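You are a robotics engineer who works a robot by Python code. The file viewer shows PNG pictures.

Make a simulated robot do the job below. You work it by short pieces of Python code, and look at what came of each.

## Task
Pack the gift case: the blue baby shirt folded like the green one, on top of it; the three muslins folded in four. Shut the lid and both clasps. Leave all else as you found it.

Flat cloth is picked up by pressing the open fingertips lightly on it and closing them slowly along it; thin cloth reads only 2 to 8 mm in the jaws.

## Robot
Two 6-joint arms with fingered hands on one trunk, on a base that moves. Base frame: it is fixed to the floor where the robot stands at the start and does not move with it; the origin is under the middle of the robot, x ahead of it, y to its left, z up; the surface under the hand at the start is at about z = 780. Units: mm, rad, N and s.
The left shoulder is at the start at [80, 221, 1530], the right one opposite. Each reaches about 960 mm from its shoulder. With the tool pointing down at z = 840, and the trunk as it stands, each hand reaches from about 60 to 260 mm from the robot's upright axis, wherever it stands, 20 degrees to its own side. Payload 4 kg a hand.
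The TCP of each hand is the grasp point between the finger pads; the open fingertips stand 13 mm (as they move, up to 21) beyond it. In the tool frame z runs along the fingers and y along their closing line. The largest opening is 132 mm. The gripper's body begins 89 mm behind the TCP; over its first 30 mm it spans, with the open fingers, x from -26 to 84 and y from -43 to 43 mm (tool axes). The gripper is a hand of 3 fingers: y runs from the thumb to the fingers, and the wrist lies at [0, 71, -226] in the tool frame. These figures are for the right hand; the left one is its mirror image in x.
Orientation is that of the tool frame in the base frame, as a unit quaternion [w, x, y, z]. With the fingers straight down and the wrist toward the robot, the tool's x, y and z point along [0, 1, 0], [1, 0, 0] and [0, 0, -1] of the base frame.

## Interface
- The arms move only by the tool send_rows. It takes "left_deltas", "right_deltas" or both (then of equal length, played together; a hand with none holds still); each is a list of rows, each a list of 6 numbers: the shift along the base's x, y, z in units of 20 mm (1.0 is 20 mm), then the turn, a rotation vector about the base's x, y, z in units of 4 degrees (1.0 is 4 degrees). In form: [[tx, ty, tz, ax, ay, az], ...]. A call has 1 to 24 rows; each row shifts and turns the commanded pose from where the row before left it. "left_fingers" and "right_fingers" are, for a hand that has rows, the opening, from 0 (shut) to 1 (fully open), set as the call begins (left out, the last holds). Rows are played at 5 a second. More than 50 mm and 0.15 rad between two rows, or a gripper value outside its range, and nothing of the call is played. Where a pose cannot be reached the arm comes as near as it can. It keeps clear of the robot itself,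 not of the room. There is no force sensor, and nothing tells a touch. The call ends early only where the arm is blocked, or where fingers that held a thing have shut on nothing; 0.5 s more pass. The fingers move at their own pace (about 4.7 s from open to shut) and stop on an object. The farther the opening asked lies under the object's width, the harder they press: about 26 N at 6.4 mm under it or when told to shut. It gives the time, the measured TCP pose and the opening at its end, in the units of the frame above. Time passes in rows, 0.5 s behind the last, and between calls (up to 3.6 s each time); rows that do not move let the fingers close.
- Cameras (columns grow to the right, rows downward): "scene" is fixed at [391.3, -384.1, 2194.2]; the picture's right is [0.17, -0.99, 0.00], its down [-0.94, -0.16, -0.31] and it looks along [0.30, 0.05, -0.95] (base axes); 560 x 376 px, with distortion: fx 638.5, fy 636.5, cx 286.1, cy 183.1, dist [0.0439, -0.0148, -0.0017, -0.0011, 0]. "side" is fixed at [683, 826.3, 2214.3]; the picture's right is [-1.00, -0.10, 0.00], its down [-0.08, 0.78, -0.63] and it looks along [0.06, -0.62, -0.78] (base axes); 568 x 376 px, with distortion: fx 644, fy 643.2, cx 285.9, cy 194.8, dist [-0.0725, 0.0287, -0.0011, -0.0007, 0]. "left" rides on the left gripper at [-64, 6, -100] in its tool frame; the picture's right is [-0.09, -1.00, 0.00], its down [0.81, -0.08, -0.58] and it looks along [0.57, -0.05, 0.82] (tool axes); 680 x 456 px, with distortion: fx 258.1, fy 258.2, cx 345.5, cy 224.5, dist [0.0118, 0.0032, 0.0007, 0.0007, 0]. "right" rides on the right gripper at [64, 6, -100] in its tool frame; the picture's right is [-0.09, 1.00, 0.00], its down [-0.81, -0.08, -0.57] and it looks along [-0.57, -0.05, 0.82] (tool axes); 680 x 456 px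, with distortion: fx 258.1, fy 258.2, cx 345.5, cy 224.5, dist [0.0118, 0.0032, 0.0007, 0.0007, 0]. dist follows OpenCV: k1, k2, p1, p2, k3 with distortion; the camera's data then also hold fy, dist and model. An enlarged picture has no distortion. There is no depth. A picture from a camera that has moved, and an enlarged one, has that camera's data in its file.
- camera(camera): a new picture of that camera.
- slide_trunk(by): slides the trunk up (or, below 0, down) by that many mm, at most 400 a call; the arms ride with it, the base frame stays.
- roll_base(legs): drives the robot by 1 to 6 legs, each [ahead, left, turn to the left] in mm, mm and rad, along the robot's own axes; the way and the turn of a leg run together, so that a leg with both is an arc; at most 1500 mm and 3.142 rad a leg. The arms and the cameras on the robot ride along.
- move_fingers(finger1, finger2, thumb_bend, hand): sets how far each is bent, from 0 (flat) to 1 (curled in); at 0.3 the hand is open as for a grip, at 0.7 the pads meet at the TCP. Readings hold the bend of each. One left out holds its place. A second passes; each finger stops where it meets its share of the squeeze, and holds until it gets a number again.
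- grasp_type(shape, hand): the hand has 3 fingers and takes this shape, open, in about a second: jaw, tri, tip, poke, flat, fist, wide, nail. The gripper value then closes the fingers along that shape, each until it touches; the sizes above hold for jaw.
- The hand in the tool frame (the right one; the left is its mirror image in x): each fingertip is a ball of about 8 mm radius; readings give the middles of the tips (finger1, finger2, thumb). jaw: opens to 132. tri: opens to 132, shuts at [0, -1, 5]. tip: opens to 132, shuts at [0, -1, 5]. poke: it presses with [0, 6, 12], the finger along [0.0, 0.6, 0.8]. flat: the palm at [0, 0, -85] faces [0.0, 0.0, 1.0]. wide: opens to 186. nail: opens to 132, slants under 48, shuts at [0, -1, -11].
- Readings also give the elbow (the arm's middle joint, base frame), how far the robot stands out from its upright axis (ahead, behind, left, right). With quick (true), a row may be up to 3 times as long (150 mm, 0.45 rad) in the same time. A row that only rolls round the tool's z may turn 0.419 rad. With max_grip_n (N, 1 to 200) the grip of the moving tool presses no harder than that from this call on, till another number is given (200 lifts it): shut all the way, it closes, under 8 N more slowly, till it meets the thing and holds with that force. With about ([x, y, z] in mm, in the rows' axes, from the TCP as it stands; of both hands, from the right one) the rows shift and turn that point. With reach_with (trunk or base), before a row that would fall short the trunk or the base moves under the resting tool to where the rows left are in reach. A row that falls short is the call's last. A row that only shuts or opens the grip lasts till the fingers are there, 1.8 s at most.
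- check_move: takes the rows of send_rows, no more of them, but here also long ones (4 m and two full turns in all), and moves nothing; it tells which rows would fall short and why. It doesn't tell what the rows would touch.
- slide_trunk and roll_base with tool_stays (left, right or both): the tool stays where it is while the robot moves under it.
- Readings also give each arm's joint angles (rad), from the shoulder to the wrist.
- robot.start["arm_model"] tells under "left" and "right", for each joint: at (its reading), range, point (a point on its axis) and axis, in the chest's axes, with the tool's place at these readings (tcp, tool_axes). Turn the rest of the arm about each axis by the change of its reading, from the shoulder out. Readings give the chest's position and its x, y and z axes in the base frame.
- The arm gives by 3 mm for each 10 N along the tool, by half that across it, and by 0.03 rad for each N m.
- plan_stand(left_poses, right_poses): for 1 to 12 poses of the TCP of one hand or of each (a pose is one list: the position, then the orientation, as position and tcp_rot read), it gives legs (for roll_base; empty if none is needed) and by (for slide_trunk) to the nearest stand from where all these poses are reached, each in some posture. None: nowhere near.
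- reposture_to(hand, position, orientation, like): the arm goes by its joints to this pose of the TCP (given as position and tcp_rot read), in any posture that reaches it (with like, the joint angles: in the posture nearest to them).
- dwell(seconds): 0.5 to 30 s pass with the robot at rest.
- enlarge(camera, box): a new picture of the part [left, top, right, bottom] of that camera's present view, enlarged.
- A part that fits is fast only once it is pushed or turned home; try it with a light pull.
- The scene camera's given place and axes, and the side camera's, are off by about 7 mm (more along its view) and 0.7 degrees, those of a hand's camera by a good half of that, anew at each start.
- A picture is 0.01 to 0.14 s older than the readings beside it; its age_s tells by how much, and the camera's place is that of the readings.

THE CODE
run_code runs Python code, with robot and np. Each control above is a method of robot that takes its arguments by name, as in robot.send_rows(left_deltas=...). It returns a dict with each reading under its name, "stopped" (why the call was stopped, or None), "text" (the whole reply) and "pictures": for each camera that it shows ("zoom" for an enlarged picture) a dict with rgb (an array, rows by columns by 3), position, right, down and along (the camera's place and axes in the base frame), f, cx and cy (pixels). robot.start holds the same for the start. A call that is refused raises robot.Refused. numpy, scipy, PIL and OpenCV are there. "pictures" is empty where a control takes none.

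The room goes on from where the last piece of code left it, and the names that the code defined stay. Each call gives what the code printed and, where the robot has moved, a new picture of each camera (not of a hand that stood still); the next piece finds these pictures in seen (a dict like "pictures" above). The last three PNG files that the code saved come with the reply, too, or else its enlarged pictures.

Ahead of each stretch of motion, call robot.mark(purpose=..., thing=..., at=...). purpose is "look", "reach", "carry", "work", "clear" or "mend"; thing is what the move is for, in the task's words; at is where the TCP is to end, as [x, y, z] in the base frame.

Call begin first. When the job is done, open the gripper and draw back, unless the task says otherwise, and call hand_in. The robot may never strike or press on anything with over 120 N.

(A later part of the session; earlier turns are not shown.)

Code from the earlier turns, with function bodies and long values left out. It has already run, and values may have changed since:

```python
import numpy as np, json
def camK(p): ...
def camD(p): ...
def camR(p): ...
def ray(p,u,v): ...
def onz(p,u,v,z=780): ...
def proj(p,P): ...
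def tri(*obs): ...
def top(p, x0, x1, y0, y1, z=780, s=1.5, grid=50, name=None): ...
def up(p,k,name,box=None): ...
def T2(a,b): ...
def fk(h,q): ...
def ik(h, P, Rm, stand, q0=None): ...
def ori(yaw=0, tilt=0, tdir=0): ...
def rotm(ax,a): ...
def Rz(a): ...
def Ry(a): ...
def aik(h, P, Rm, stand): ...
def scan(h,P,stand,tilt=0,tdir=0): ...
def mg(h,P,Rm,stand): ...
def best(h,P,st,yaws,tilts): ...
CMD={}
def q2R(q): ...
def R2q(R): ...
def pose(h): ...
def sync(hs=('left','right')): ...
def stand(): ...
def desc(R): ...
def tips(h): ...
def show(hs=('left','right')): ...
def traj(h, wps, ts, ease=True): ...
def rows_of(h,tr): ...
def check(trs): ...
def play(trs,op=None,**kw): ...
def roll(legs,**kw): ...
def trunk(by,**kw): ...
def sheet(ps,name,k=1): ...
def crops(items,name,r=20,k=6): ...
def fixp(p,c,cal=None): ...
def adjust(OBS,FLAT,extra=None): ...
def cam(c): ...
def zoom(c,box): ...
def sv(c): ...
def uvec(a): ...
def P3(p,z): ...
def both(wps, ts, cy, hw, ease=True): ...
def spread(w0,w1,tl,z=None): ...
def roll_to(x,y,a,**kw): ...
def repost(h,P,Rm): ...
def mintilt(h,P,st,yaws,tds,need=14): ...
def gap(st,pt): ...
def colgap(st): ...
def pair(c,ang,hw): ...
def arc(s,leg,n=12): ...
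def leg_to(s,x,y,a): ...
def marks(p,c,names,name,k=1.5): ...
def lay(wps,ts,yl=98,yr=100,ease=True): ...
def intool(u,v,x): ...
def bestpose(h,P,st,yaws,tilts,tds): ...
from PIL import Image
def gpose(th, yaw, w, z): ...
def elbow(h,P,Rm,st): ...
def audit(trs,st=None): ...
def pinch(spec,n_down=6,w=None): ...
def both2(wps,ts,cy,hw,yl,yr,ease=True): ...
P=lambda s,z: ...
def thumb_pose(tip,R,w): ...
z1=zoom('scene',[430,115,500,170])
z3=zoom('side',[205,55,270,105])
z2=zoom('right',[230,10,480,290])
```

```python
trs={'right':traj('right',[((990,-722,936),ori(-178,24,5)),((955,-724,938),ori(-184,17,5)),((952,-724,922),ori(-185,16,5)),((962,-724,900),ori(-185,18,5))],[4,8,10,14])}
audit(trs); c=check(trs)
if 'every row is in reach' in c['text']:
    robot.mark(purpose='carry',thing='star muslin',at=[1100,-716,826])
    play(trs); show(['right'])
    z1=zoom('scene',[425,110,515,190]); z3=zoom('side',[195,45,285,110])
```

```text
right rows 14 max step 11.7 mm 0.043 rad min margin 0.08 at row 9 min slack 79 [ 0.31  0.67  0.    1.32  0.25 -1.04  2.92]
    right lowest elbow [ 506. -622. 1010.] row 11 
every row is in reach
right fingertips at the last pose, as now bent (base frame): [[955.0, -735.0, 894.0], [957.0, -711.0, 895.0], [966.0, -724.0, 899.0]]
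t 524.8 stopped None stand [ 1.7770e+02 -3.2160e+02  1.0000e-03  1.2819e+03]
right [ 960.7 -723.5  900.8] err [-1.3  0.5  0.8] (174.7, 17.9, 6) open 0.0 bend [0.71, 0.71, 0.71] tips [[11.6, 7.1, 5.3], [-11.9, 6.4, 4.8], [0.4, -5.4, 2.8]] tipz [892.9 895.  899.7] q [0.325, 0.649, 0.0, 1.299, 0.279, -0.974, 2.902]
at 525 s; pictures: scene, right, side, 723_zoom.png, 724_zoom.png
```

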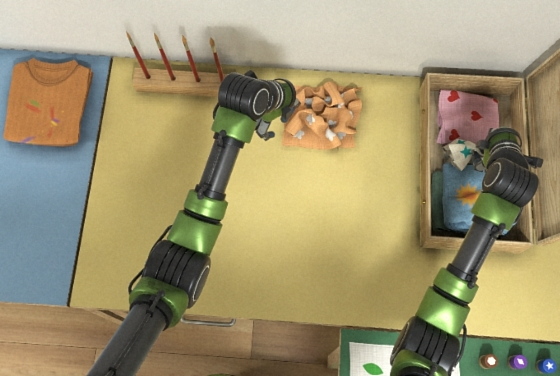

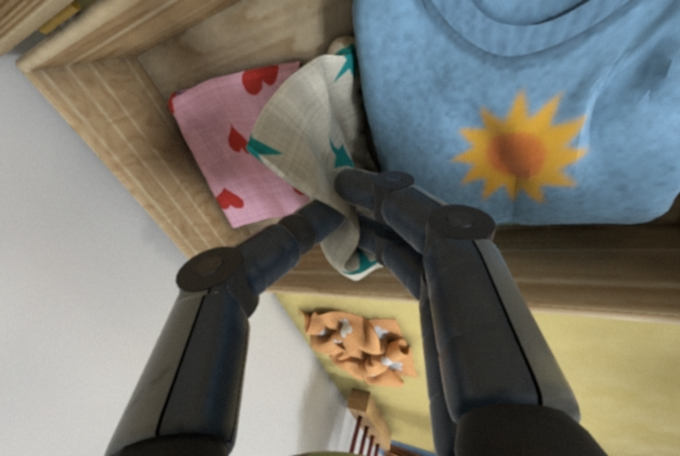

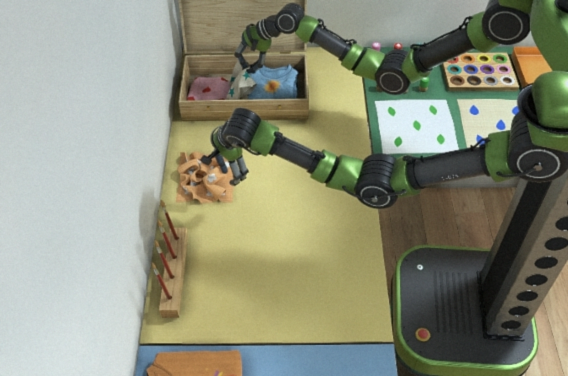

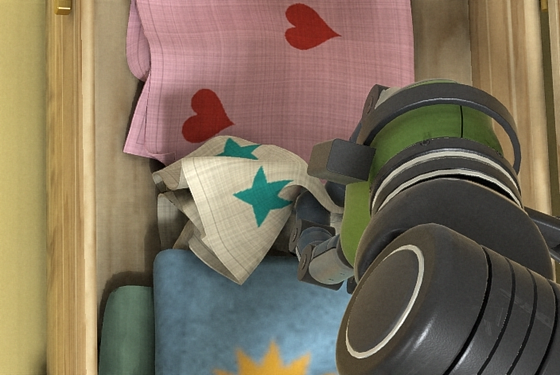

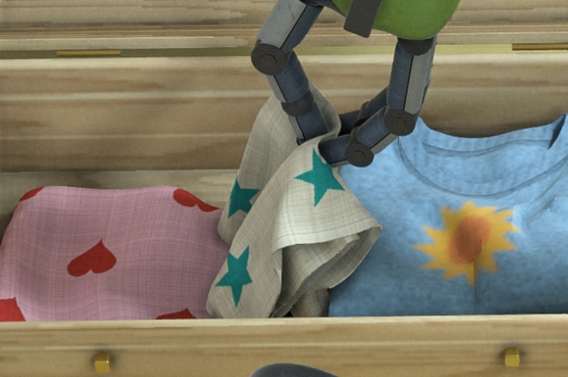

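```python
trs={'right':traj('right',[((1002,-722,889),ori(-182,27,5))],[6])}
audit(trs); play(trs)
r=trunk(-135,tool_stays='both'); show()
trs={'right':traj('right',[((1040,-720,875),ori(-181,29,5)),((1072,-718,860),ori(-180,31,5)),((1094,-717,846),ori(-180,32,5))],[4,8,12])}
audit(trs); c=check(trs)
if 'every row is in reach' in c['text']:
    play(trs); show(['right'])
    z1=zoom('scene',[415,70,535,180]); z3=zoom('side',[175,40,275,115])
```

```text
right rows 6 max step 8.3 mm 0.033 rad min margin 0.12 at row 0 min slack 74 [ 0.31  0.66  0.    1.25  0.29 -0.92  2.88]
    right lowest elbow [ 508. -622. 1011.] row 0 
t 529.5 stopped None stand [ 1.777e+02 -3.216e+02  1.000e-03  1.149e+03]
left [ 944.  -269.   917.5] err [0. 0. 0.] (138.0, 0.3, 51) open 28.2 bend [0.61, 0.62, 0.61] tips [[-11.9, 22.1, 5.0], [12.8, 22.6, 4.9], [-0.4, -23.0, 3.9]] tipz [912.6 912.5 913.6] q [-0.202, 1.009, 0.0, 1.169, 0.333, -1.55, 2.705]
right [1000.8 -722.   891. ] err [0. 0. 0.] (177.6, 27.1, 6) open 0.0 bend [0.71, 0.71, 0.71] tips [[11.6, 7.1, 5.3], [-11.9, 6.4, 4.8], [0.4, -5.4, 2.8]] tipz [882.3 884.6 890.9] q [0.326, 0.785, 0.0, 1.354, 0.347, -1.014, 2.892]
right rows 12 max step 12.0 mm 0.012 rad min margin 0.12 at row 0 min slack 23 [ 0.31  0.8   0.    1.3   0.35 -0.97  2.88]
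    right lowest elbow [ 541. -632.  917.] row 0 
every row is in reach
right fingertips at the last pose, as now bent (base frame): [[1092.0, -729.0, 837.0], [1091.0, -705.0, 838.0], [1100.0, -717.0, 845.0]]
t 532.2 stopped None stand [ 1.7770e+02 -3.2160e+02  1.0000e-03  1.1491e+03]
right [1093.7 -716.9  844.5] err [-0.3  0.1 -1.5] (-179.8, 31.7, 5) open 0.0 bend [0.71, 0.71, 0.71] tips [[11.6, 7.1, 5.3], [-11.9, 6.4, 4.8], [0.4, -5.4, 2.8]] tipz [835.7 837.6 844.9] q [0.288, 0.988, 0.0, 0.777, 0.546, -0.599, 2.621]
at 532 s; pictures: scene, right, side, 730_zoom.png, 731_zoom.png
```

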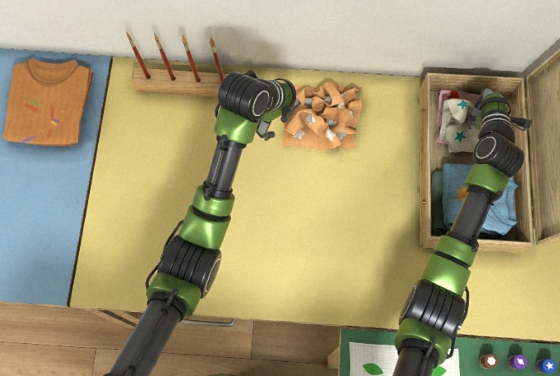

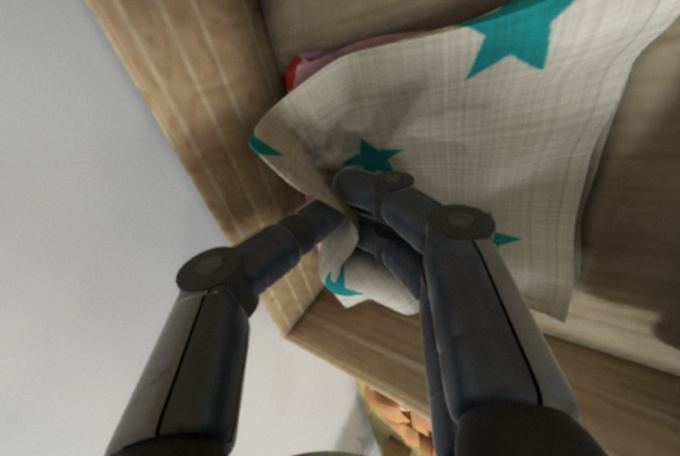

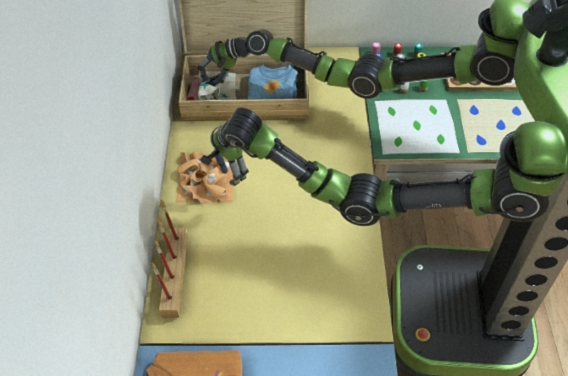

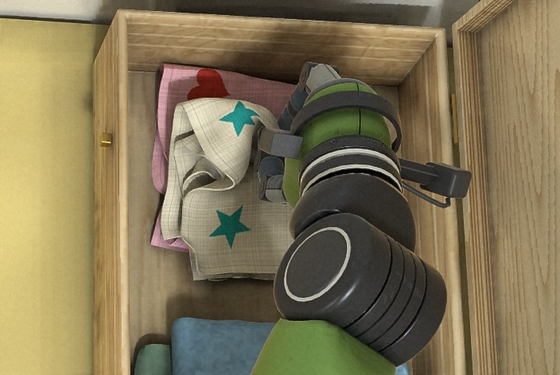

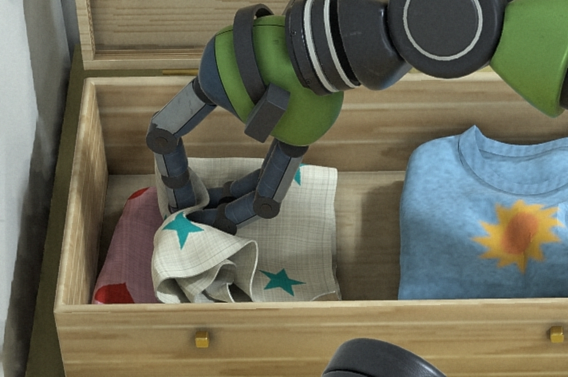

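```python
z1=zoom('scene',[430,85,505,160]); z3=zoom('side',[185,60,245,105]); 
a=zoom('scene',[415,70,535,180]); top(a,950,1190,-830,-590,z=805,s=3,grid=25,name='ta.png')
```

```text
at 533 s; pictures: ta.png
```

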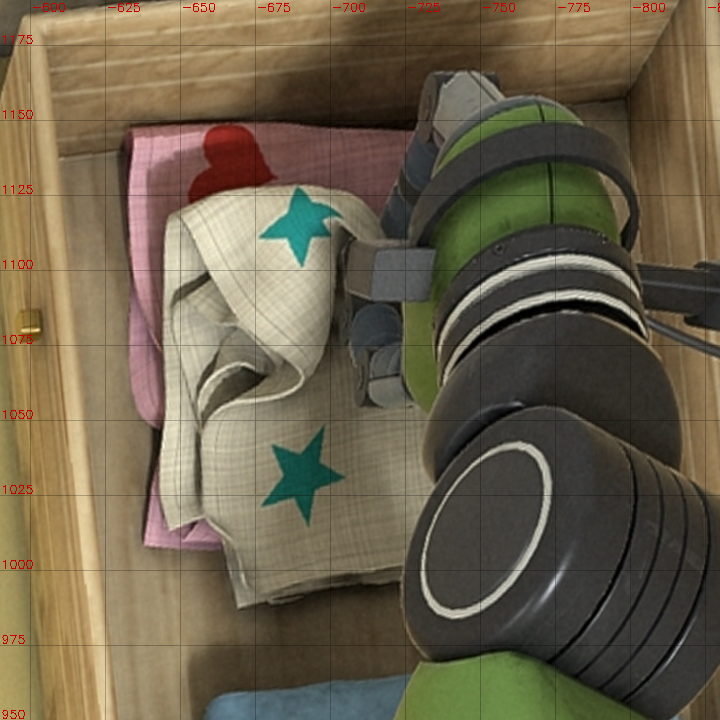

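```python
trs={'right':traj('right',[((1106,-718,839),ori(-176,33,5)),((1114,-719,829),ori(-172,33,5))],[3,6])}
audit(trs); c=check(trs)
if 'every row is in reach' in c['text']:
    play(trs); show(['right'])
    z3=zoom('side',[175,50,255,110]); a=zoom('scene',[415,70,535,180]); top(a,950,1190,-830,-590,z=805,s=3,grid=25,name='ta.png'); Image.fromarray(z3['rgb']).save('z3.png')
```

```text
right rows 6 max step 5.7 mm 0.029 rad min margin -1.00 at row 5 min slack -1 None
    right lowest elbow [ 586. -634.  987.] row 0 
every row is in reach
right fingertips at the last pose, as now bent (base frame): [[1113.0, -731.0, 821.0], [1110.0, -708.0, 820.0], [1120.0, -718.0, 828.0]]
t 534.3 stopped None stand [ 1.7770e+02 -3.2160e+02  1.0000e-03  1.1474e+03]
right [1116.1 -719.5  827.3] err [ 2.1 -0.5 -1.7] (-172.1, 32.9, 5) open 0.0 bend [0.71, 0.71, 0.71] tips [[11.6, 7.1, 5.3], [-11.9, 6.4, 4.8], [0.4, -5.4, 2.8]] tipz [819.3 819.5 827.9] q [0.295, 1.159, 0.0, 0.375, 0.97, -0.48, 2.072]
at 534 s; pictures: scene, right, side, ta.png, z3.png
```

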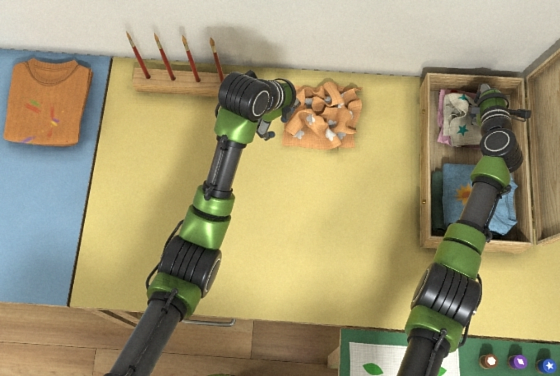

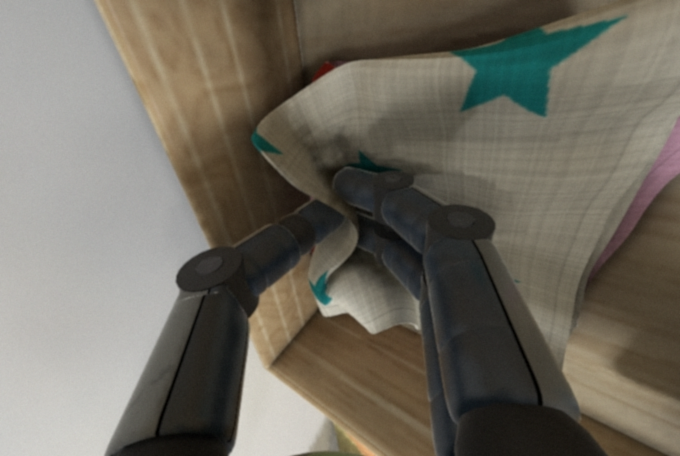

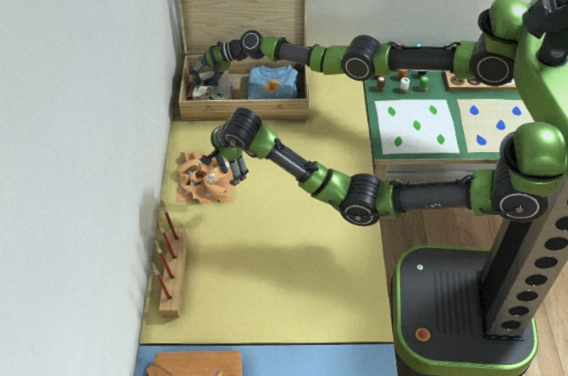

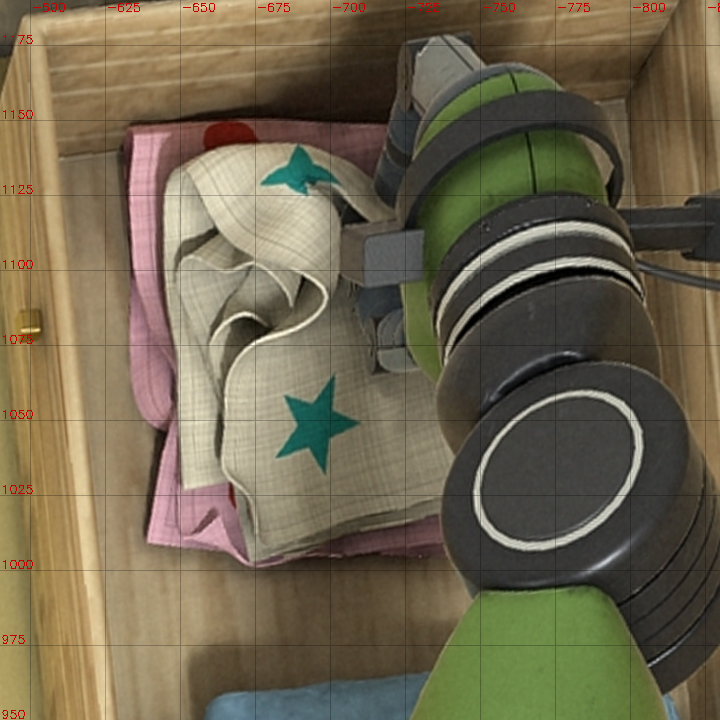

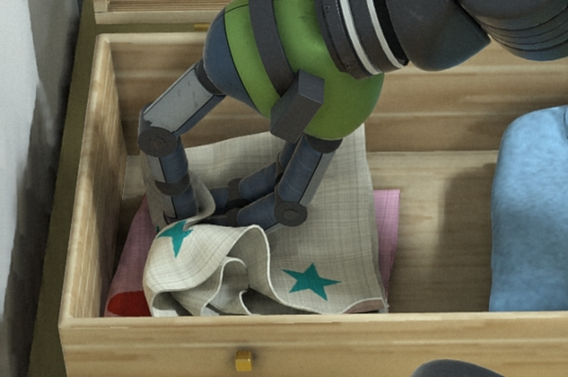

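```python
robot.mark(purpose='clear',thing='star muslin',at=[1040,-690,940])
trs={'right':traj('right',[((1115,-719,832),ori(-172,34,5)),((1117,-719,839),ori(-172,35,5))],[3,6],ease=False)}
c=check(trs); play(trs,op={'right':24}); show(['right'])
trs={'right':traj('right',[((1110,-722,868),ori(-172,35,5)),((1070,-715,925),ori(-168,33,5)),((990,-660,960),ori(-160,28,5))],[4,8,14])}
audit(trs); c=check(trs)
if 'every row is in reach' in c['text']:
    play(trs); show(['right'])
    z3=zoom('side',[175,50,255,110]); a=zoom('scene',[415,70,535,180]); top(a,950,1190,-830,-590,z=805,s=3,grid=25,name='ta.png'); Image.fromarray(z3['rgb']).save('z3.png')
```

```text
every row is in reach
right fingertips at the last pose, as now bent (base frame): [[1116.0, -731.0, 831.0], [1113.0, -708.0, 830.0], [1122.0, -718.0, 838.0]]
t 536.0 stopped None stand [ 1.7770e+02 -3.2160e+02  1.0000e-03  1.1474e+03]
right [1118.9 -719.9  836.9] err [ 1.9 -0.9 -2.1] (-171.8, 34.8, 5) open 23.4 bend [0.63, 0.63, 0.63] tips [[11.9, 19.3, 4.4], [-11.6, 20.5, 4.9], [0.3, -21.5, 3.9]] tipz [822.7 820.8 846. ] q [0.298, 1.133, 0.0, 0.442, 0.979, -0.49, 2.07]
right rows 14 max step 21.8 mm 0.030 rad min margin 0.33 at row 0 min slack 2 [ 0.29  1.17  0.    0.36  1.05 -0.46  2.  ]
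    right lowest elbow [ 555. -621.  928.] row 13 
every row is in reach
right fingertips at the last pose, as now bent (base frame): [[979.0, -678.0, 947.0], [972.0, -655.0, 944.0], [1009.0, -653.0, 965.0]]
t 539.3 stopped None stand [ 1.7770e+02 -3.2160e+02  1.0000e-03  1.1474e+03]
right [ 989.3 -659.5  958.2] err [-0.7  0.5 -1.8] (-159.8, 27.9, 5) open 23.4 bend [0.63, 0.63, 0.63] tips [[11.9, 19.3, 4.4], [-11.6, 20.5, 4.9], [0.3, -21.5, 3.9]] tipz [947.1 943.2 964.5] q [0.274, 0.836, 0.0, 1.48, 0.524, -1.243, 2.595]
at 539 s; pictures: scene, right, side, ta.png, z3.png
```

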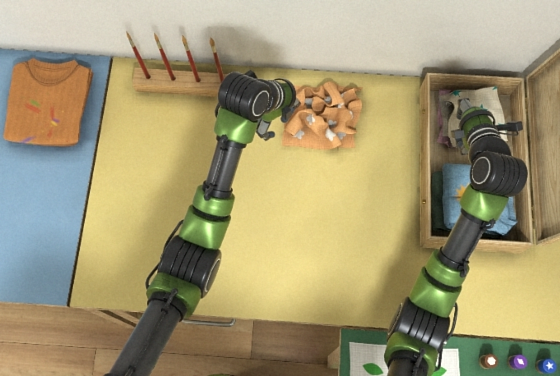

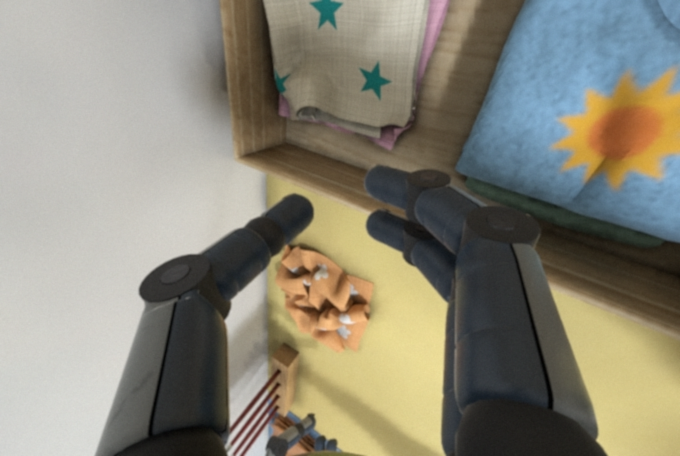

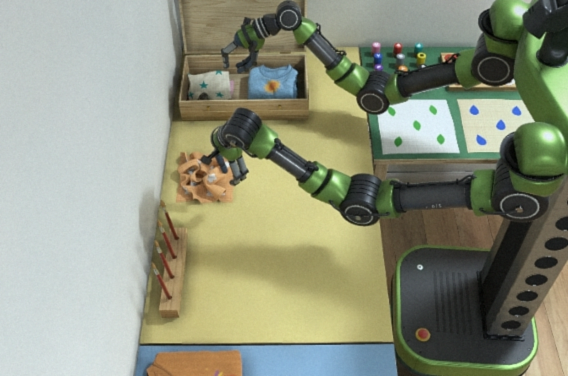

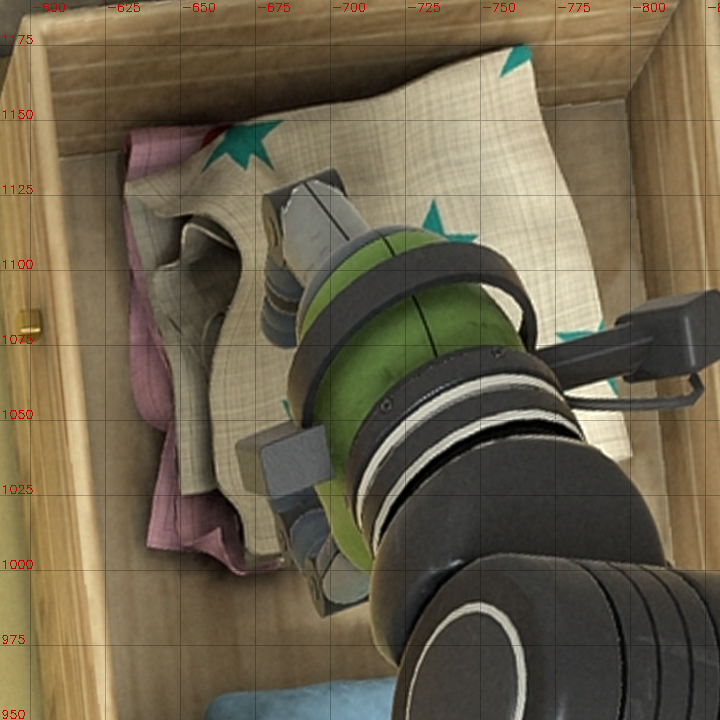

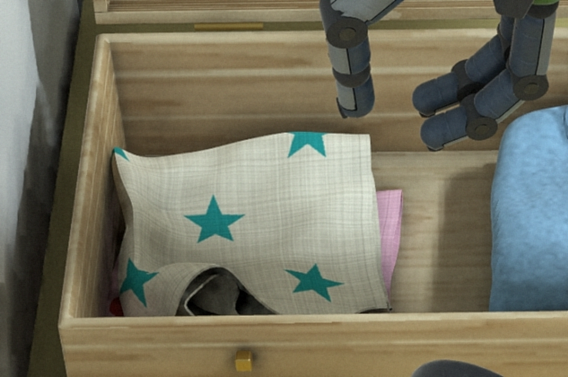

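```python
a=zoom('scene',[270,65,380,165]); top(a,920,1160,-480,-240,z=785,s=3,grid=25,name='ta.png')
l=zoom('left',[340,0,660,260]); Image.fromarray(l['rgb']).save('l.png')
r=zoom('right',[250,230,400,360]); Image.fromarray(r['rgb']).save('r.png')
```

```text
at 539 s; pictures: ta.png, l.png, r.png
```

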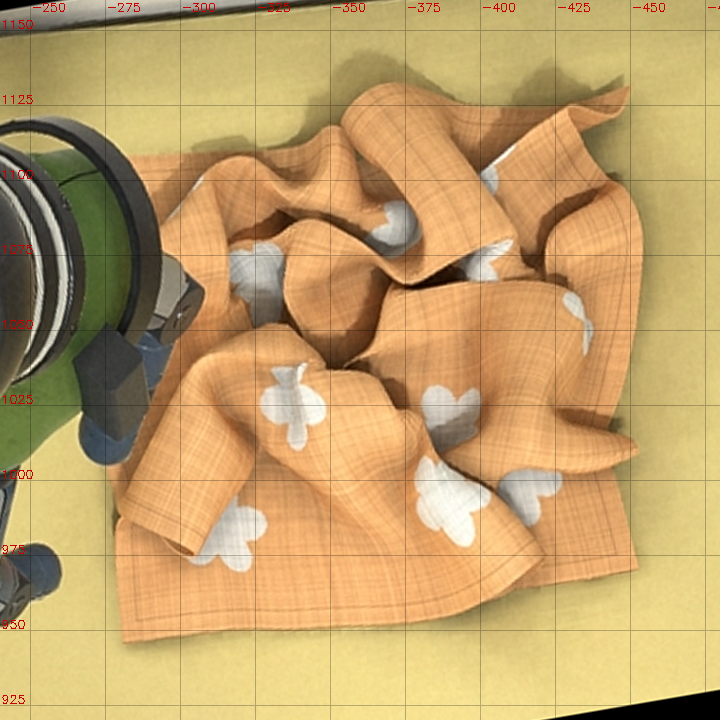

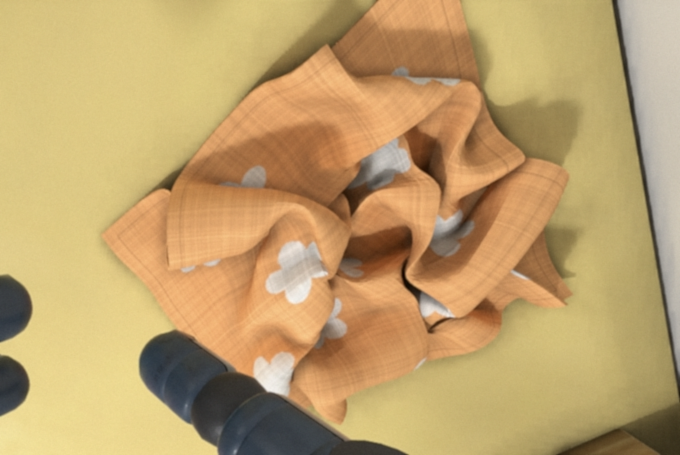

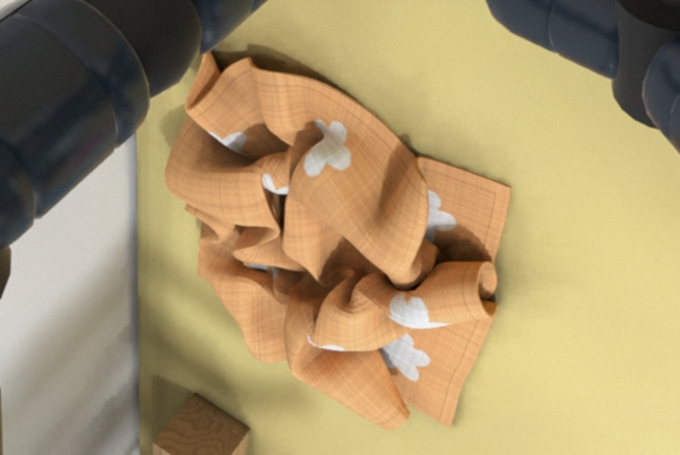

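```python
def tv(u,v,x1=1160,y1=-240,s=3,z=785,p=a):
    P=np.array([x1-v/s,y1-u/s,z]); uv=proj(p,P[None])[0]; return (p,uv[0],uv[1])
print('cornerL',tri(tv(122,642),(l,103,235),(r,452,426)), onz(l,103,235,781), onz(*tv(122,642),781))
print('cornerR',tri(tv(638,568),(r,510,185)), onz(r,510,185,781), onz(*tv(638,568),781))
print('overhang tip',tri(tv(190,553),(l,168,268)))
print('overhang top',tri(tv(125,505),(l,172,192)))
print('baseL',onz(l,163,188,781), onz(*tv(118,525),781))
print('midfold tip',tri(tv(545,557),(r,490,265)))
print('ridgeR tip',tri(tv(637,447),(r,418,160)), tri(tv(637,447),(l,340,420)))
for z in (790,800,810,820): print(z,onz(*tv(637,447),z).round(0),onz(*tv(520,470),z).round(0), onz(r,420,240,z).round(0))
```

```text
cornerL (array([ 948.7, -280.9,  780.3]), [1.0, 1.7, 0.8]) [ 950.37662839 -281.43750713  781.        ] [ 947.55111537 -280.44673866  781.        ]
cornerR (array([ 974.2, -452.7,  779.3]), [1.2, 1.2]) [ 975.22972123 -453.69589052  781.        ] [ 972.28317133 -452.94632893  781.        ]
overhang tip (array([ 968.5, -305.3,  804.6]), [1.2, 1.2])
overhang top (array([ 988.4, -281.9,  791.7]), [0.5, 0.5])
baseL [ 985.93887305 -280.34833062  781.        ] [ 986.658779   -279.10983518  781.        ]
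midfold tip (array([ 968.4, -421.8,  796.1]), [1.3, 1.3])
ridgeR tip (array([1010.2, -451.7,  792.1]), [2.2, 2.2]) (array([1004.8, -451.8,  799.8]), [0.3, 0.3])
790 [1009. -452.  790.] [1001. -413.  790.] [ 999. -405.  790.]
800 [1004. -452.  800.] [ 997. -413.  800.] [ 997. -417.  800.]
810 [1000. -451.  810.] [ 992. -413.  810.] [ 996. -430.  810.]
820 [ 996. -451.  820.] [ 988. -413.  820.] [ 994. -442.  820.]
at 539 s; pictures: none, as the robot has not moved
```

```python
st=stand()
for ch in (1147,1190,1230):
  s=(st[0],st[1],st[2],ch)
  for h,tip,yw in (('left',(962,-294,788),133),('right',(986,-439,788),-133)):
    for tl in (0,4):
      R=ori(yw,tl,yw); P=thumb_pose(tip,R,30)
      print(ch,h,tl,P.round(0),mg(h,P,R,s),elbow(h,P,R,s).round(0))
  for h,tip,yw in (('left',(900,-250,788),133),('right',(915,-480,788),-133)):
      R=ori(yw,0,yw); P=thumb_pose(tip,R,30)
      print(ch,h,'end',P.round(0),mg(h,P,R,s),elbow(h,P,R,s).round(0))
```

```text
1147 left 0 [ 946. -277.  792.]  0.47/  57 [ 568. -161.  942.]
1147 left 4 [ 946. -277.  794.]  0.46/  45 [ 578. -167.  959.]
1147 right 0 [ 970. -456.  792.]  0.62/  45 [ 584. -525.  957.]
1147 right 4 [ 970. -456.  794.]  0.61/  34 [ 593. -519.  975.]
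1147 left end [ 884. -233.  792.]  0.44/ 124 [ 523. -137.  881.]
1147 right end [ 899. -497.  792.]  0.46/ 115 [ 532. -545.  888.]
1190 left 0 [ 946. -277.  792.]  0.51/  47 [ 563. -160.  976.]
1190 left 4 [ 946. -277.  794.]  0.50/  36 [ 573. -166.  994.]
1190 right 0 [ 970. -456.  792.]  0.67/  35 [ 579. -525.  992.]
1190 right 4 [ 970. -456.  794.]  0.65/  25 [ 590. -519. 1011.]
1190 left end [ 884. -233.  792.]  0.48/ 113 [ 511. -136.  913.]
1190 right end [ 899. -497.  792.]  0.54/ 104 [ 521. -545.  920.]
1230 left 0 [ 946. -277.  792.]  0.56/  36 [ 560. -159. 1012.]
1230 left 4 [ 946. -277.  794.]  0.54/  25 [ 572. -166. 1032.]
1230 right 0 [ 970. -456.  792.]  0.69/  24 [ 579. -526. 1031.]
1230 right 4 [ 970. -456.  794.]  0.58/  15 [ 591. -519. 1053.]
1230 left end [ 884. -233.  792.]  0.52/ 100 [ 503. -134.  945.]
1230 right end [ 899. -497.  792.]  0.63/  92 [ 513. -545.  952.]
at 539 s; pictures: none, as the robot has not moved
```

```python
RL=ori(133,5,133); RR=ori(-133,5,-133)
tl=np.array([961.5,-293.5,787.5]); tr_=np.array([986.0,-440.0,787.5])
PL=thumb_pose(tl,RL,70); PR=thumb_pose(tr_,RR,70); print(PL,PR)
trs={'left':traj('left',[(PL+[-8,8,70],RL),(PL+[-6,6,14],RL)],[9,15]),
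     'right':traj('right',[((965,-560,930),ori(-148,14,-10)),(PR+[-8,-14,70],RR),(PR+[-6,-6,14],RR)],[5,11,15])}
audit(trs); c=check(trs)
if 'every row is in reach' in c['text']:
    robot.mark(purpose='reach',thing='orange muslin',at=PR.round(0).tolist())
    play(trs,op={'left':70,'right':70}); show()
    print(tips('left').round(1),tips('right').round(1))
    z3=zoom('side',[175,50,255,110]); a=zoom('scene',[415,70,535,180]); top(a,950,1190,-830,-590,z=805,s=3,grid=25,name='ta.png')
```

```text
[ 932.18372325 -262.06214212  795.2760536 ] [ 956.68372325 -471.43785788  795.2760536 ]
left rows 15 max step 11.2 mm 0.015 rad min margin 0.31 at row 0 min slack 68 [-0.19  1.01  0.    1.15  0.34 -1.54  2.69]
right rows 15 max step 25.2 mm 0.074 rad min margin 0.40 at row 1 min slack 54 [ 0.2   0.85  0.    1.46  0.47 -1.31  2.6 ]
    left lowest elbow [ 568. -158.  940.] row 14 
    right lowest elbow [ 557. -615.  929.] row 0 
every row is in reach
left fingertips at the last pose, as now bent (base frame): [[919.0, -231.0, 805.0], [902.0, -248.0, 805.0], [941.0, -272.0, 802.0]]
right fingertips at the last pose, as now bent (base frame): [[945.0, -500.0, 805.0], [928.0, -484.0, 805.0], [964.0, -462.0, 802.0]]
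t 543.5 stopped None stand [ 1.7770e+02 -3.2160e+02  1.0000e-03  1.1474e+03]
left [ 926.  -255.5  809. ] err [-0.2  0.6 -0.3] (133.4, 4.9, 135) open 69.1 bend [0.49, 0.49, 0.49] tips [[-11.5, 42.9, 5.3], [10.8, 42.3, 5.7], [0.9, -44.3, 4.3]] tipz [807.3 806.9 801. ] q [-0.195, 0.878, 0.0, 1.115, 0.346, -1.477, 2.58]
right [ 950.2 -477.6  808. ] err [-0.5 -0.2 -1.3] (-133.0, 5.3, -132) open 70.4 bend [0.49, 0.49, 0.49] tips [[11.9, 41.7, 5.5], [-12.0, 41.2, 4.3], [0.1, -43.7, 4.8]] tipz [806.4 807.5 799.2] q [-0.031, 0.913, 0.0, 1.044, 0.414, -1.501, 2.424]
[[ 904.7 -216.2  807.3]
 [ 888.9 -231.9  806.9]
 [ 955.4 -288.   801. ]] [[ 930.2 -516.5  806.4]
 [ 913.2 -499.7  807.5]
 [ 979.7 -446.2  799.2]]
at 544 s; pictures: scene, right, left, side, ta.png
```

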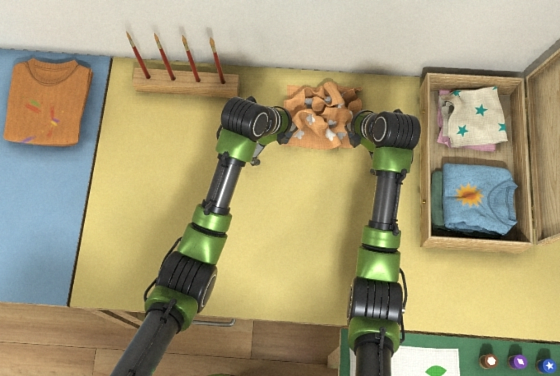

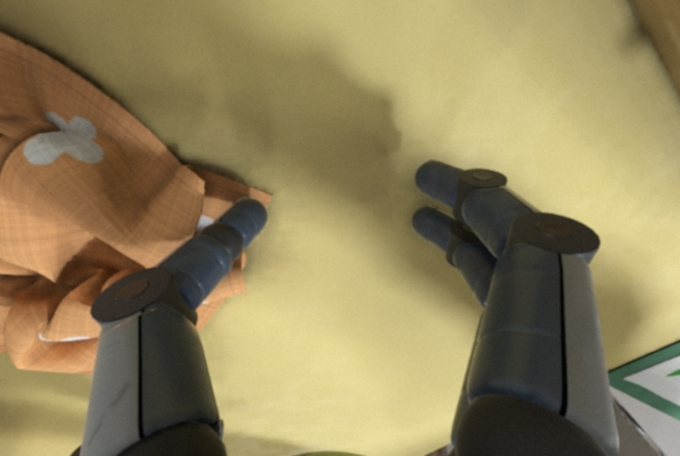

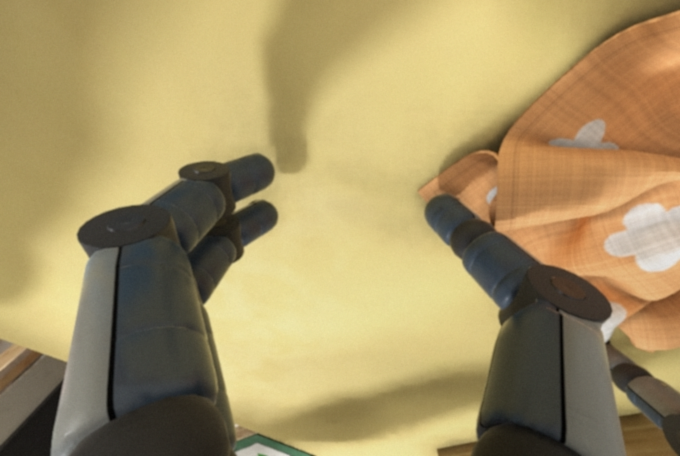

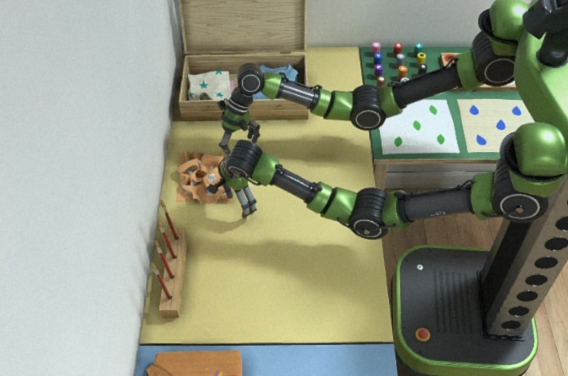

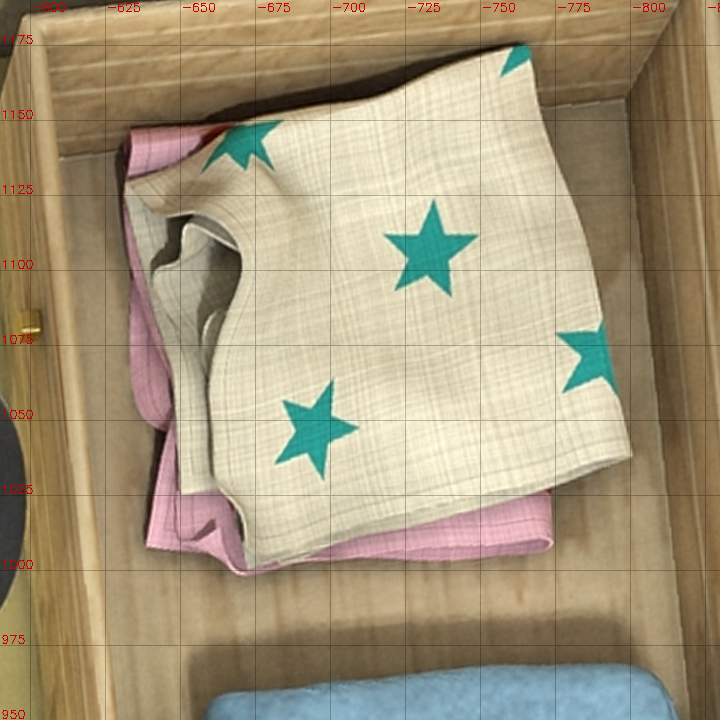

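```python
print(onz(seen['left'],418,190,781).round(1), onz(seen['right'],272,195,781).round(1))
PL2=PL+[0.5,-0.5,0.3]; PR2=PR+[1,1,2.0]
robot.mark(purpose='work',thing='orange muslin',at=(PR2+[-75,-45,0]).round(0).tolist())
trs={'left':traj('left',[(PL2+[0,0,6],None),(PL2,None)],[2,4]),'right':traj('right',[(PR2+[0,0,6],None),(PR2,None)],[2,4])}
r=play(trs); show(); 
if not r['stopped']:
    trs={'left':traj('left',[(PL2+[-60,42,0],None)],[10]),'right':traj('right',[(PR2+[-75,-44,0],None)],[10])}
    audit(trs); play(trs); show(); print(tips('left').round(1),tips('right').round(1))
    a=zoom('scene',[250,70,390,190]); top(a,860,1160,-530,-200,z=785,s=2.4,grid=25,name='ta.png')
```

```text
[ 954.1 -280.8  781. ] [ 977.2 -451.8  781. ]
t 544.9 stopped None stand [ 1.7770e+02 -3.2160e+02  1.0000e-03  1.1475e+03]
left [ 932.9 -262.3  798.2] err [0.2 0.3 2.6] (133.5, 4.4, 135) open 68.5 bend [0.49, 0.49, 0.49] tips [[-11.5, 42.9, 5.3], [10.8, 42.3, 5.7], [-0.2, -42.9, 3.9]] tipz [796.2 795.8 791. ] q [-0.204, 0.89, 0.0, 1.056, 0.346, -1.421, 2.569]
right [ 957.7 -470.1  798.6] err [0.  0.3 1.3] (-132.9, 4.9, -131) open 69.4 bend [0.49, 0.49, 0.49] tips [[11.9, 41.7, 5.5], [-12.0, 41.2, 4.3], [0.1, -43.4, 4.1]] tipz [796.7 797.8 790.8] q [-0.04, 0.932, 0.0, 0.977, 0.415, -1.449, 2.412]
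left rows 10 max step 8.1 mm 0.000 rad min margin 0.41 at row 9 min slack 62 [-0.14  0.7   0.    1.4   0.37 -1.59  2.57]
right rows 10 max step 9.7 mm 0.000 rad min margin 0.36 at row 9 min slack 49 [ 0.02  0.71  0.    1.38  0.44 -1.64  2.44]
    left lowest elbow [ 527. -139.  886.] row 9 
    right lowest elbow [ 533. -546.  890.] row 9 
t 547.5 stopped None stand [ 1.7770e+02 -3.2160e+02  1.0000e-03  1.1475e+03]
left [ 873.6 -220.9  798.5] err [ 0.9 -0.3  2.9] (133.5, 4.0, 135) open 70.1 bend [0.49, 0.49, 0.49] tips [[-11.5, 42.9, 5.3], [10.8, 42.3, 5.7], [-0.1, -44.2, 5.2]] tipz [796.2 795.8 790.2] q [-0.152, 0.696, 0.0, 1.424, 0.372, -1.597, 2.587]
right [ 883.  -513.9  797.9] err [0.3 0.5 0.6] (-133.0, 4.7, -130) open 68.5 bend [0.49, 0.49, 0.48] tips [[11.9, 41.7, 5.5], [-12.0, 41.2, 4.3], [0.1, -43.4, 4.1]] tipz [795.9 796.9 790.3] q [0.028, 0.702, 0.0, 1.414, 0.447, -1.662, 2.442]
[[ 852.2 -181.7  796.2]
 [ 836.4 -197.4  795.8]
 [ 903.7 -252.6  790.2]] [[ 863.1 -552.8  795.9]
 [ 846.  -536.   796.9]
 [ 912.3 -482.6  790.3]]
at 548 s; pictures: scene, right, left, side, ta.png
```

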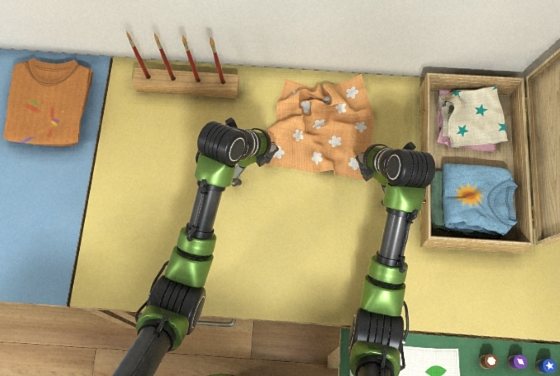

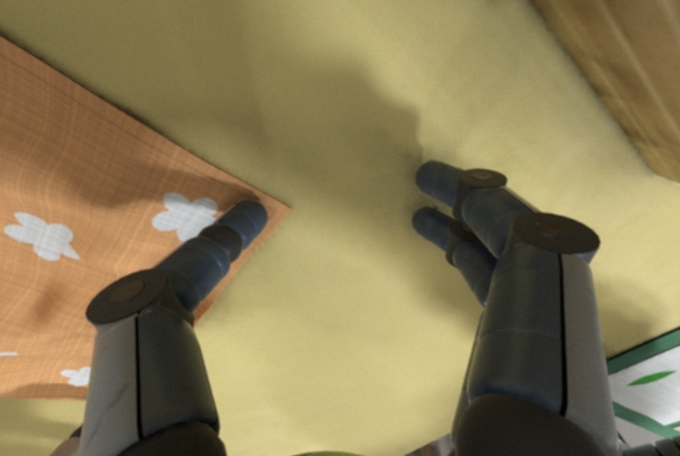

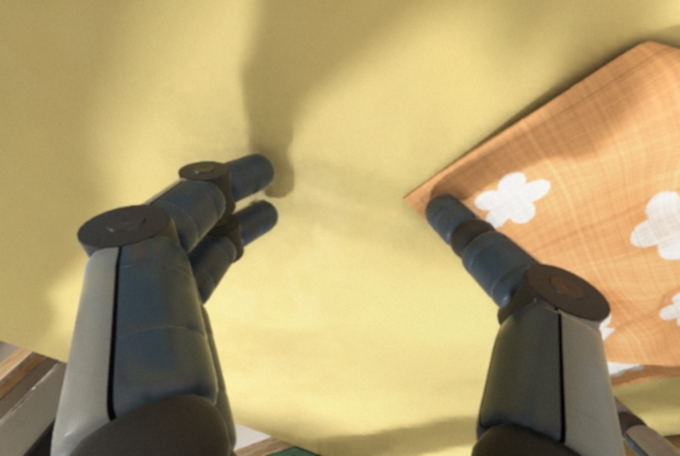

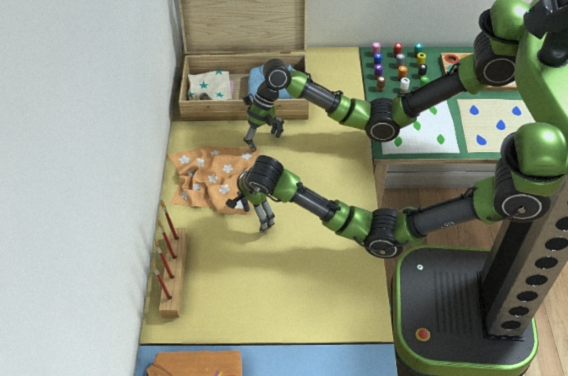

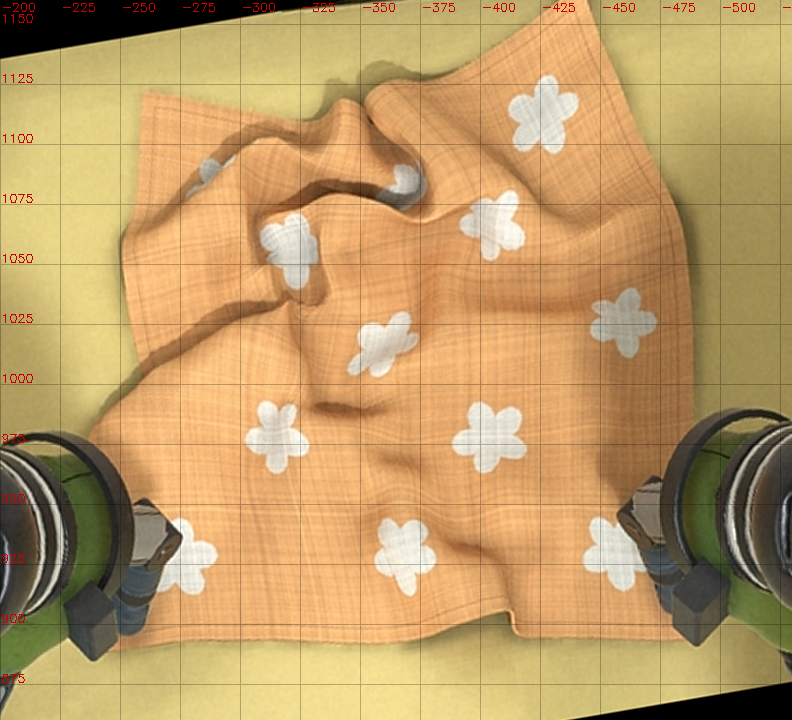

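```python
cL=onz(seen['left'],405,198,781); cR=onz(seen['right'],291,207,781); print(cL.round(1),cR.round(1))
print('edges L',onz(seen['left'],520,120,781).round(0),'R',onz(seen['right'],150,125,781).round(0),onz(seen['right'],200,315,781).round(0))
cL=np.array([890.0,-242.0]); cR=np.array([893.5,-496.0])
```

```text
[ 896.1 -241.   781. ] [ 900.6 -493.4  781. ]
edges L [ 953. -240.  781.] R [ 967. -490.  781.] [ 899. -387.  781.]
at 548 s; pictures: none, as the robot has not moved
```

```python
for h,uv in (('left',(443,213)),('right',(250,216))):
    t=tips(h); print(h,proj(seen[h],t).round(0), onz(seen[h],*uv,t[2,2]).round(1), t[2].round(1))
z1=zoom('left',[380,160,500,260]); z2=zoom('right',[200,160,320,260])
```

```text
left [[249. 178.]
 [256. 219.]
 [434. 215.]] [ 907.5 -254.1  790.2] [ 903.7 -252.6  790.2]
right [[438. 180.]
 [432. 226.]
 [256. 219.]] [ 915.1 -482.2  790.3] [ 912.3 -482.6  790.3]
at 548 s; pictures: 760_zoom.png, 761_zoom.png
```

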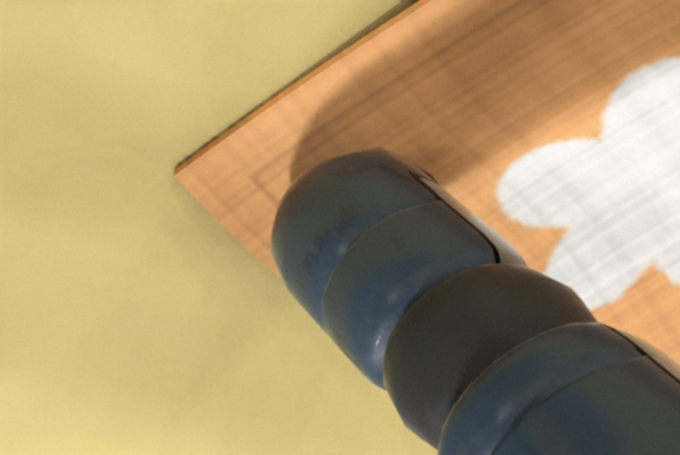

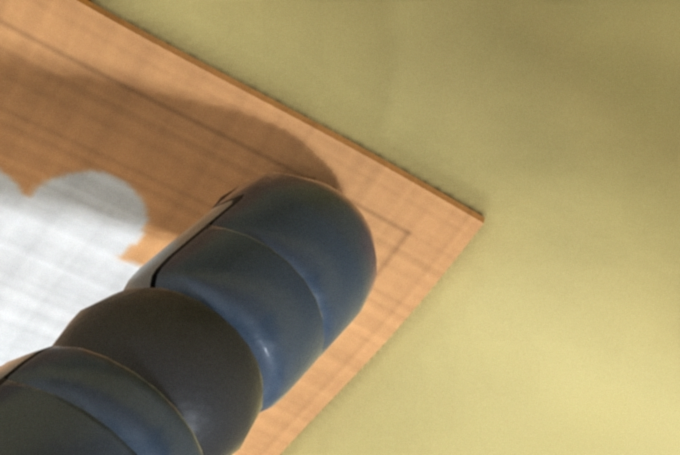

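```python
cL=np.array([892.0,-240.0]); cR=np.array([897.0,-494.0])
yl,yr=134,-134
gL=gpose(cL-uvec(yl)[:2]*42,yl,30,792.0); gR=gpose(cR-uvec(yr)[:2]*42,yr,30,793.0); print(gL,gR)
robot.mark(purpose='reach',thing='orange muslin',at=gR.round(0).tolist())
pl=CMD['left'][0]; pr=CMD['right'][0]
trs={'left':traj('left',[(pl+[0,0,14],None)],[2]),'right':traj('right',[(pr+[0,0,14],None)],[2])}
play(trs)
trs={'left':traj('left',[(gL+[0,0,22],ori(yl))],[7]),'right':traj('right',[(gR+[0,0,22],ori(yr))],[7])}
audit(trs); play(trs,op={'left':30,'right':30}); show()
pinch({'left':(gL,ori(yl),-uvec(yl)*10),'right':(gR,ori(yr),-uvec(yr)*10)},n_down=5)
robot.mark(purpose='carry',thing='orange muslin',at=[700,-440,1062])
pl=CMD['left'][0]; pr=CMD['right'][0]
trs={'left':traj('left',[(pl+[-8,0,48],None)],[5]),'right':traj('right',[(pr+[-8,0,48],None)],[5])}
play(trs); show()
z1=zoom('left',[270,110,480,270]); z2=zoom('right',[210,110,420,270])
```

```text
[ 904.85117985 -253.30778631  792.        ] [ 909.85117985 -480.69221369  793.        ]
left rows 7 max step 7.7 mm 0.015 rad min margin 0.40 at row 0 min slack 105 [-0.15  0.72  0.    1.4   0.37 -1.61  2.58]
right rows 7 max step 7.2 mm 0.015 rad min margin 0.35 at row 0 min slack 110 [ 0.01  0.73  0.    1.39  0.45 -1.66  2.46]
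    left lowest elbow [ 532. -140.  892.] row 0 
    right lowest elbow [ 538. -546.  895.] row 0 
t 550.4 stopped None stand [ 1.7770e+02 -3.2160e+02  1.0000e-03  1.1474e+03]
left [ 904.6 -252.8  812.9] err [-0.3  0.5 -1.1] (134.5, 0.2, 157) open 28.5 bend [0.61, 0.61, 0.62] tips [[-12.4, 23.2, 4.2], [11.8, 22.7, 5.7], [0.1, -24.0, 3.4]] tipz [808.7 807.3 809.4] q [-0.183, 0.766, 0.0, 1.326, 0.382, -1.499, 2.615]
right [ 909.6 -480.9  813.3] err [-0.3 -0.2 -1.7] (-133.9, 0.2, -112) open 29.4 bend [0.61, 0.61, 0.61] tips [[11.3, 22.4, 4.6], [-11.7, 23.2, 4.7], [-0.8, -24.3, 3.1]] tipz [808.8 808.7 810.1] q [-0.005, 0.749, 0.0, 1.361, 0.473, -1.576, 2.482]
left rows 5 max step 5.9 mm 0.000 rad min margin 0.41 at row 0 min slack 101 [-0.17  0.77  0.    1.31  0.39 -1.48  2.59]
right rows 5 max step 5.9 mm 0.000 rad min margin 0.46 at row 0 min slack 105 [-0.02  0.76  0.    1.33  0.47 -1.55  2.48]
    left lowest elbow [ 537. -148.  899.] row 4 
    right lowest elbow [ 539. -537.  896.] row 4 
t 551.6 stopped None stand [ 1.7770e+02 -3.2160e+02  1.0000e-03  1.1476e+03]
left [ 904.7 -253.1  795.1] err [-0.2  0.2  3.1] (134.4, 0.1, -68) open 29.1 bend [0.61, 0.61, 0.61] tips [[-12.4, 23.2, 4.2], [11.8, 22.7, 5.7], [0.1, -24.0, 3.4]] tipz [790.8 789.4 791.7] q [-0.182, 0.744, 0.0, 1.309, 0.386, -1.457, 2.597]
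right [ 909.6 -481.   794.8] err [-0.3 -0.3  1.8] (-133.9, 0.1, -22) open 29.8 bend [0.61, 0.61, 0.61] tips [[11.3, 22.4, 4.6], [-11.7, 23.2, 4.7], [-0.8, -24.3, 3.1]] tipz [790.2 790.1 791.7] q [-0.005, 0.726, 0.0, 1.342, 0.475, -1.536, 2.461]
t 553.7 stopped None stand [ 1.7770e+02 -3.2160e+02  1.0000e-03  1.1474e+03]
left [ 911.4 -259.8  794.5] err [-0.4  0.7  2.5] (134.5, 0.1, 22) open 0.0 bend [0.71, 0.73, 0.71] tips [[-11.1, 3.9, 5.1], [12.4, -0.3, 4.0], [0.2, -3.2, 2.9]] tipz [789.4 790.5 791.6] q [-0.192, 0.768, 0.0, 1.262, 0.379, -1.435, 2.597]
right [ 916.5 -473.6  794.1] err [-0.3 -0.1  1.1] (-133.9, 0.1, -112) open 0.0 bend [0.73, 0.73, 0.72] tips [[12.0, 1.1, 5.2], [-11.5, 1.6, 4.6], [-0.2, -3.0, 1.8]] tipz [788.9 789.5 792.3] q [-0.017, 0.747, 0.0, 1.3, 0.468, -1.515, 2.461]
t 555.4 stopped None stand [ 1.7770e+02 -3.2160e+02  1.0000e-03  1.1474e+03]
left [ 904.  -259.8  839.5] err [ 0.2  0.7 -0.5] (134.5, 0.2, 157) open 0.0 bend [0.72, 0.74, 0.73] tips [[-11.9, 3.0, 5.1], [11.6, -1.5, 3.6], [-0.3, -1.8, 0.9]] tipz [834.4 835.9 838.6] q [-0.194, 0.801, 0.0, 1.346, 0.374, -1.545, 2.642]
right [ 908.7 -474.1  840.2] err [-0.1 -0.6 -0.8] (-133.9, 0.1, -112) open 0.0 bend [0.73, 0.72, 0.73] tips [[11.9, 0.7, 4.5], [-11.8, 2.0, 3.9], [0.5, -1.6, 0.4]] tipz [835.7 836.3 839.8] q [-0.017, 0.78, 0.0, 1.388, 0.468, -1.623, 2.517]
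at 555 s; pictures: scene, right, left, side, 767_zoom.png, 768_zoom.png
```

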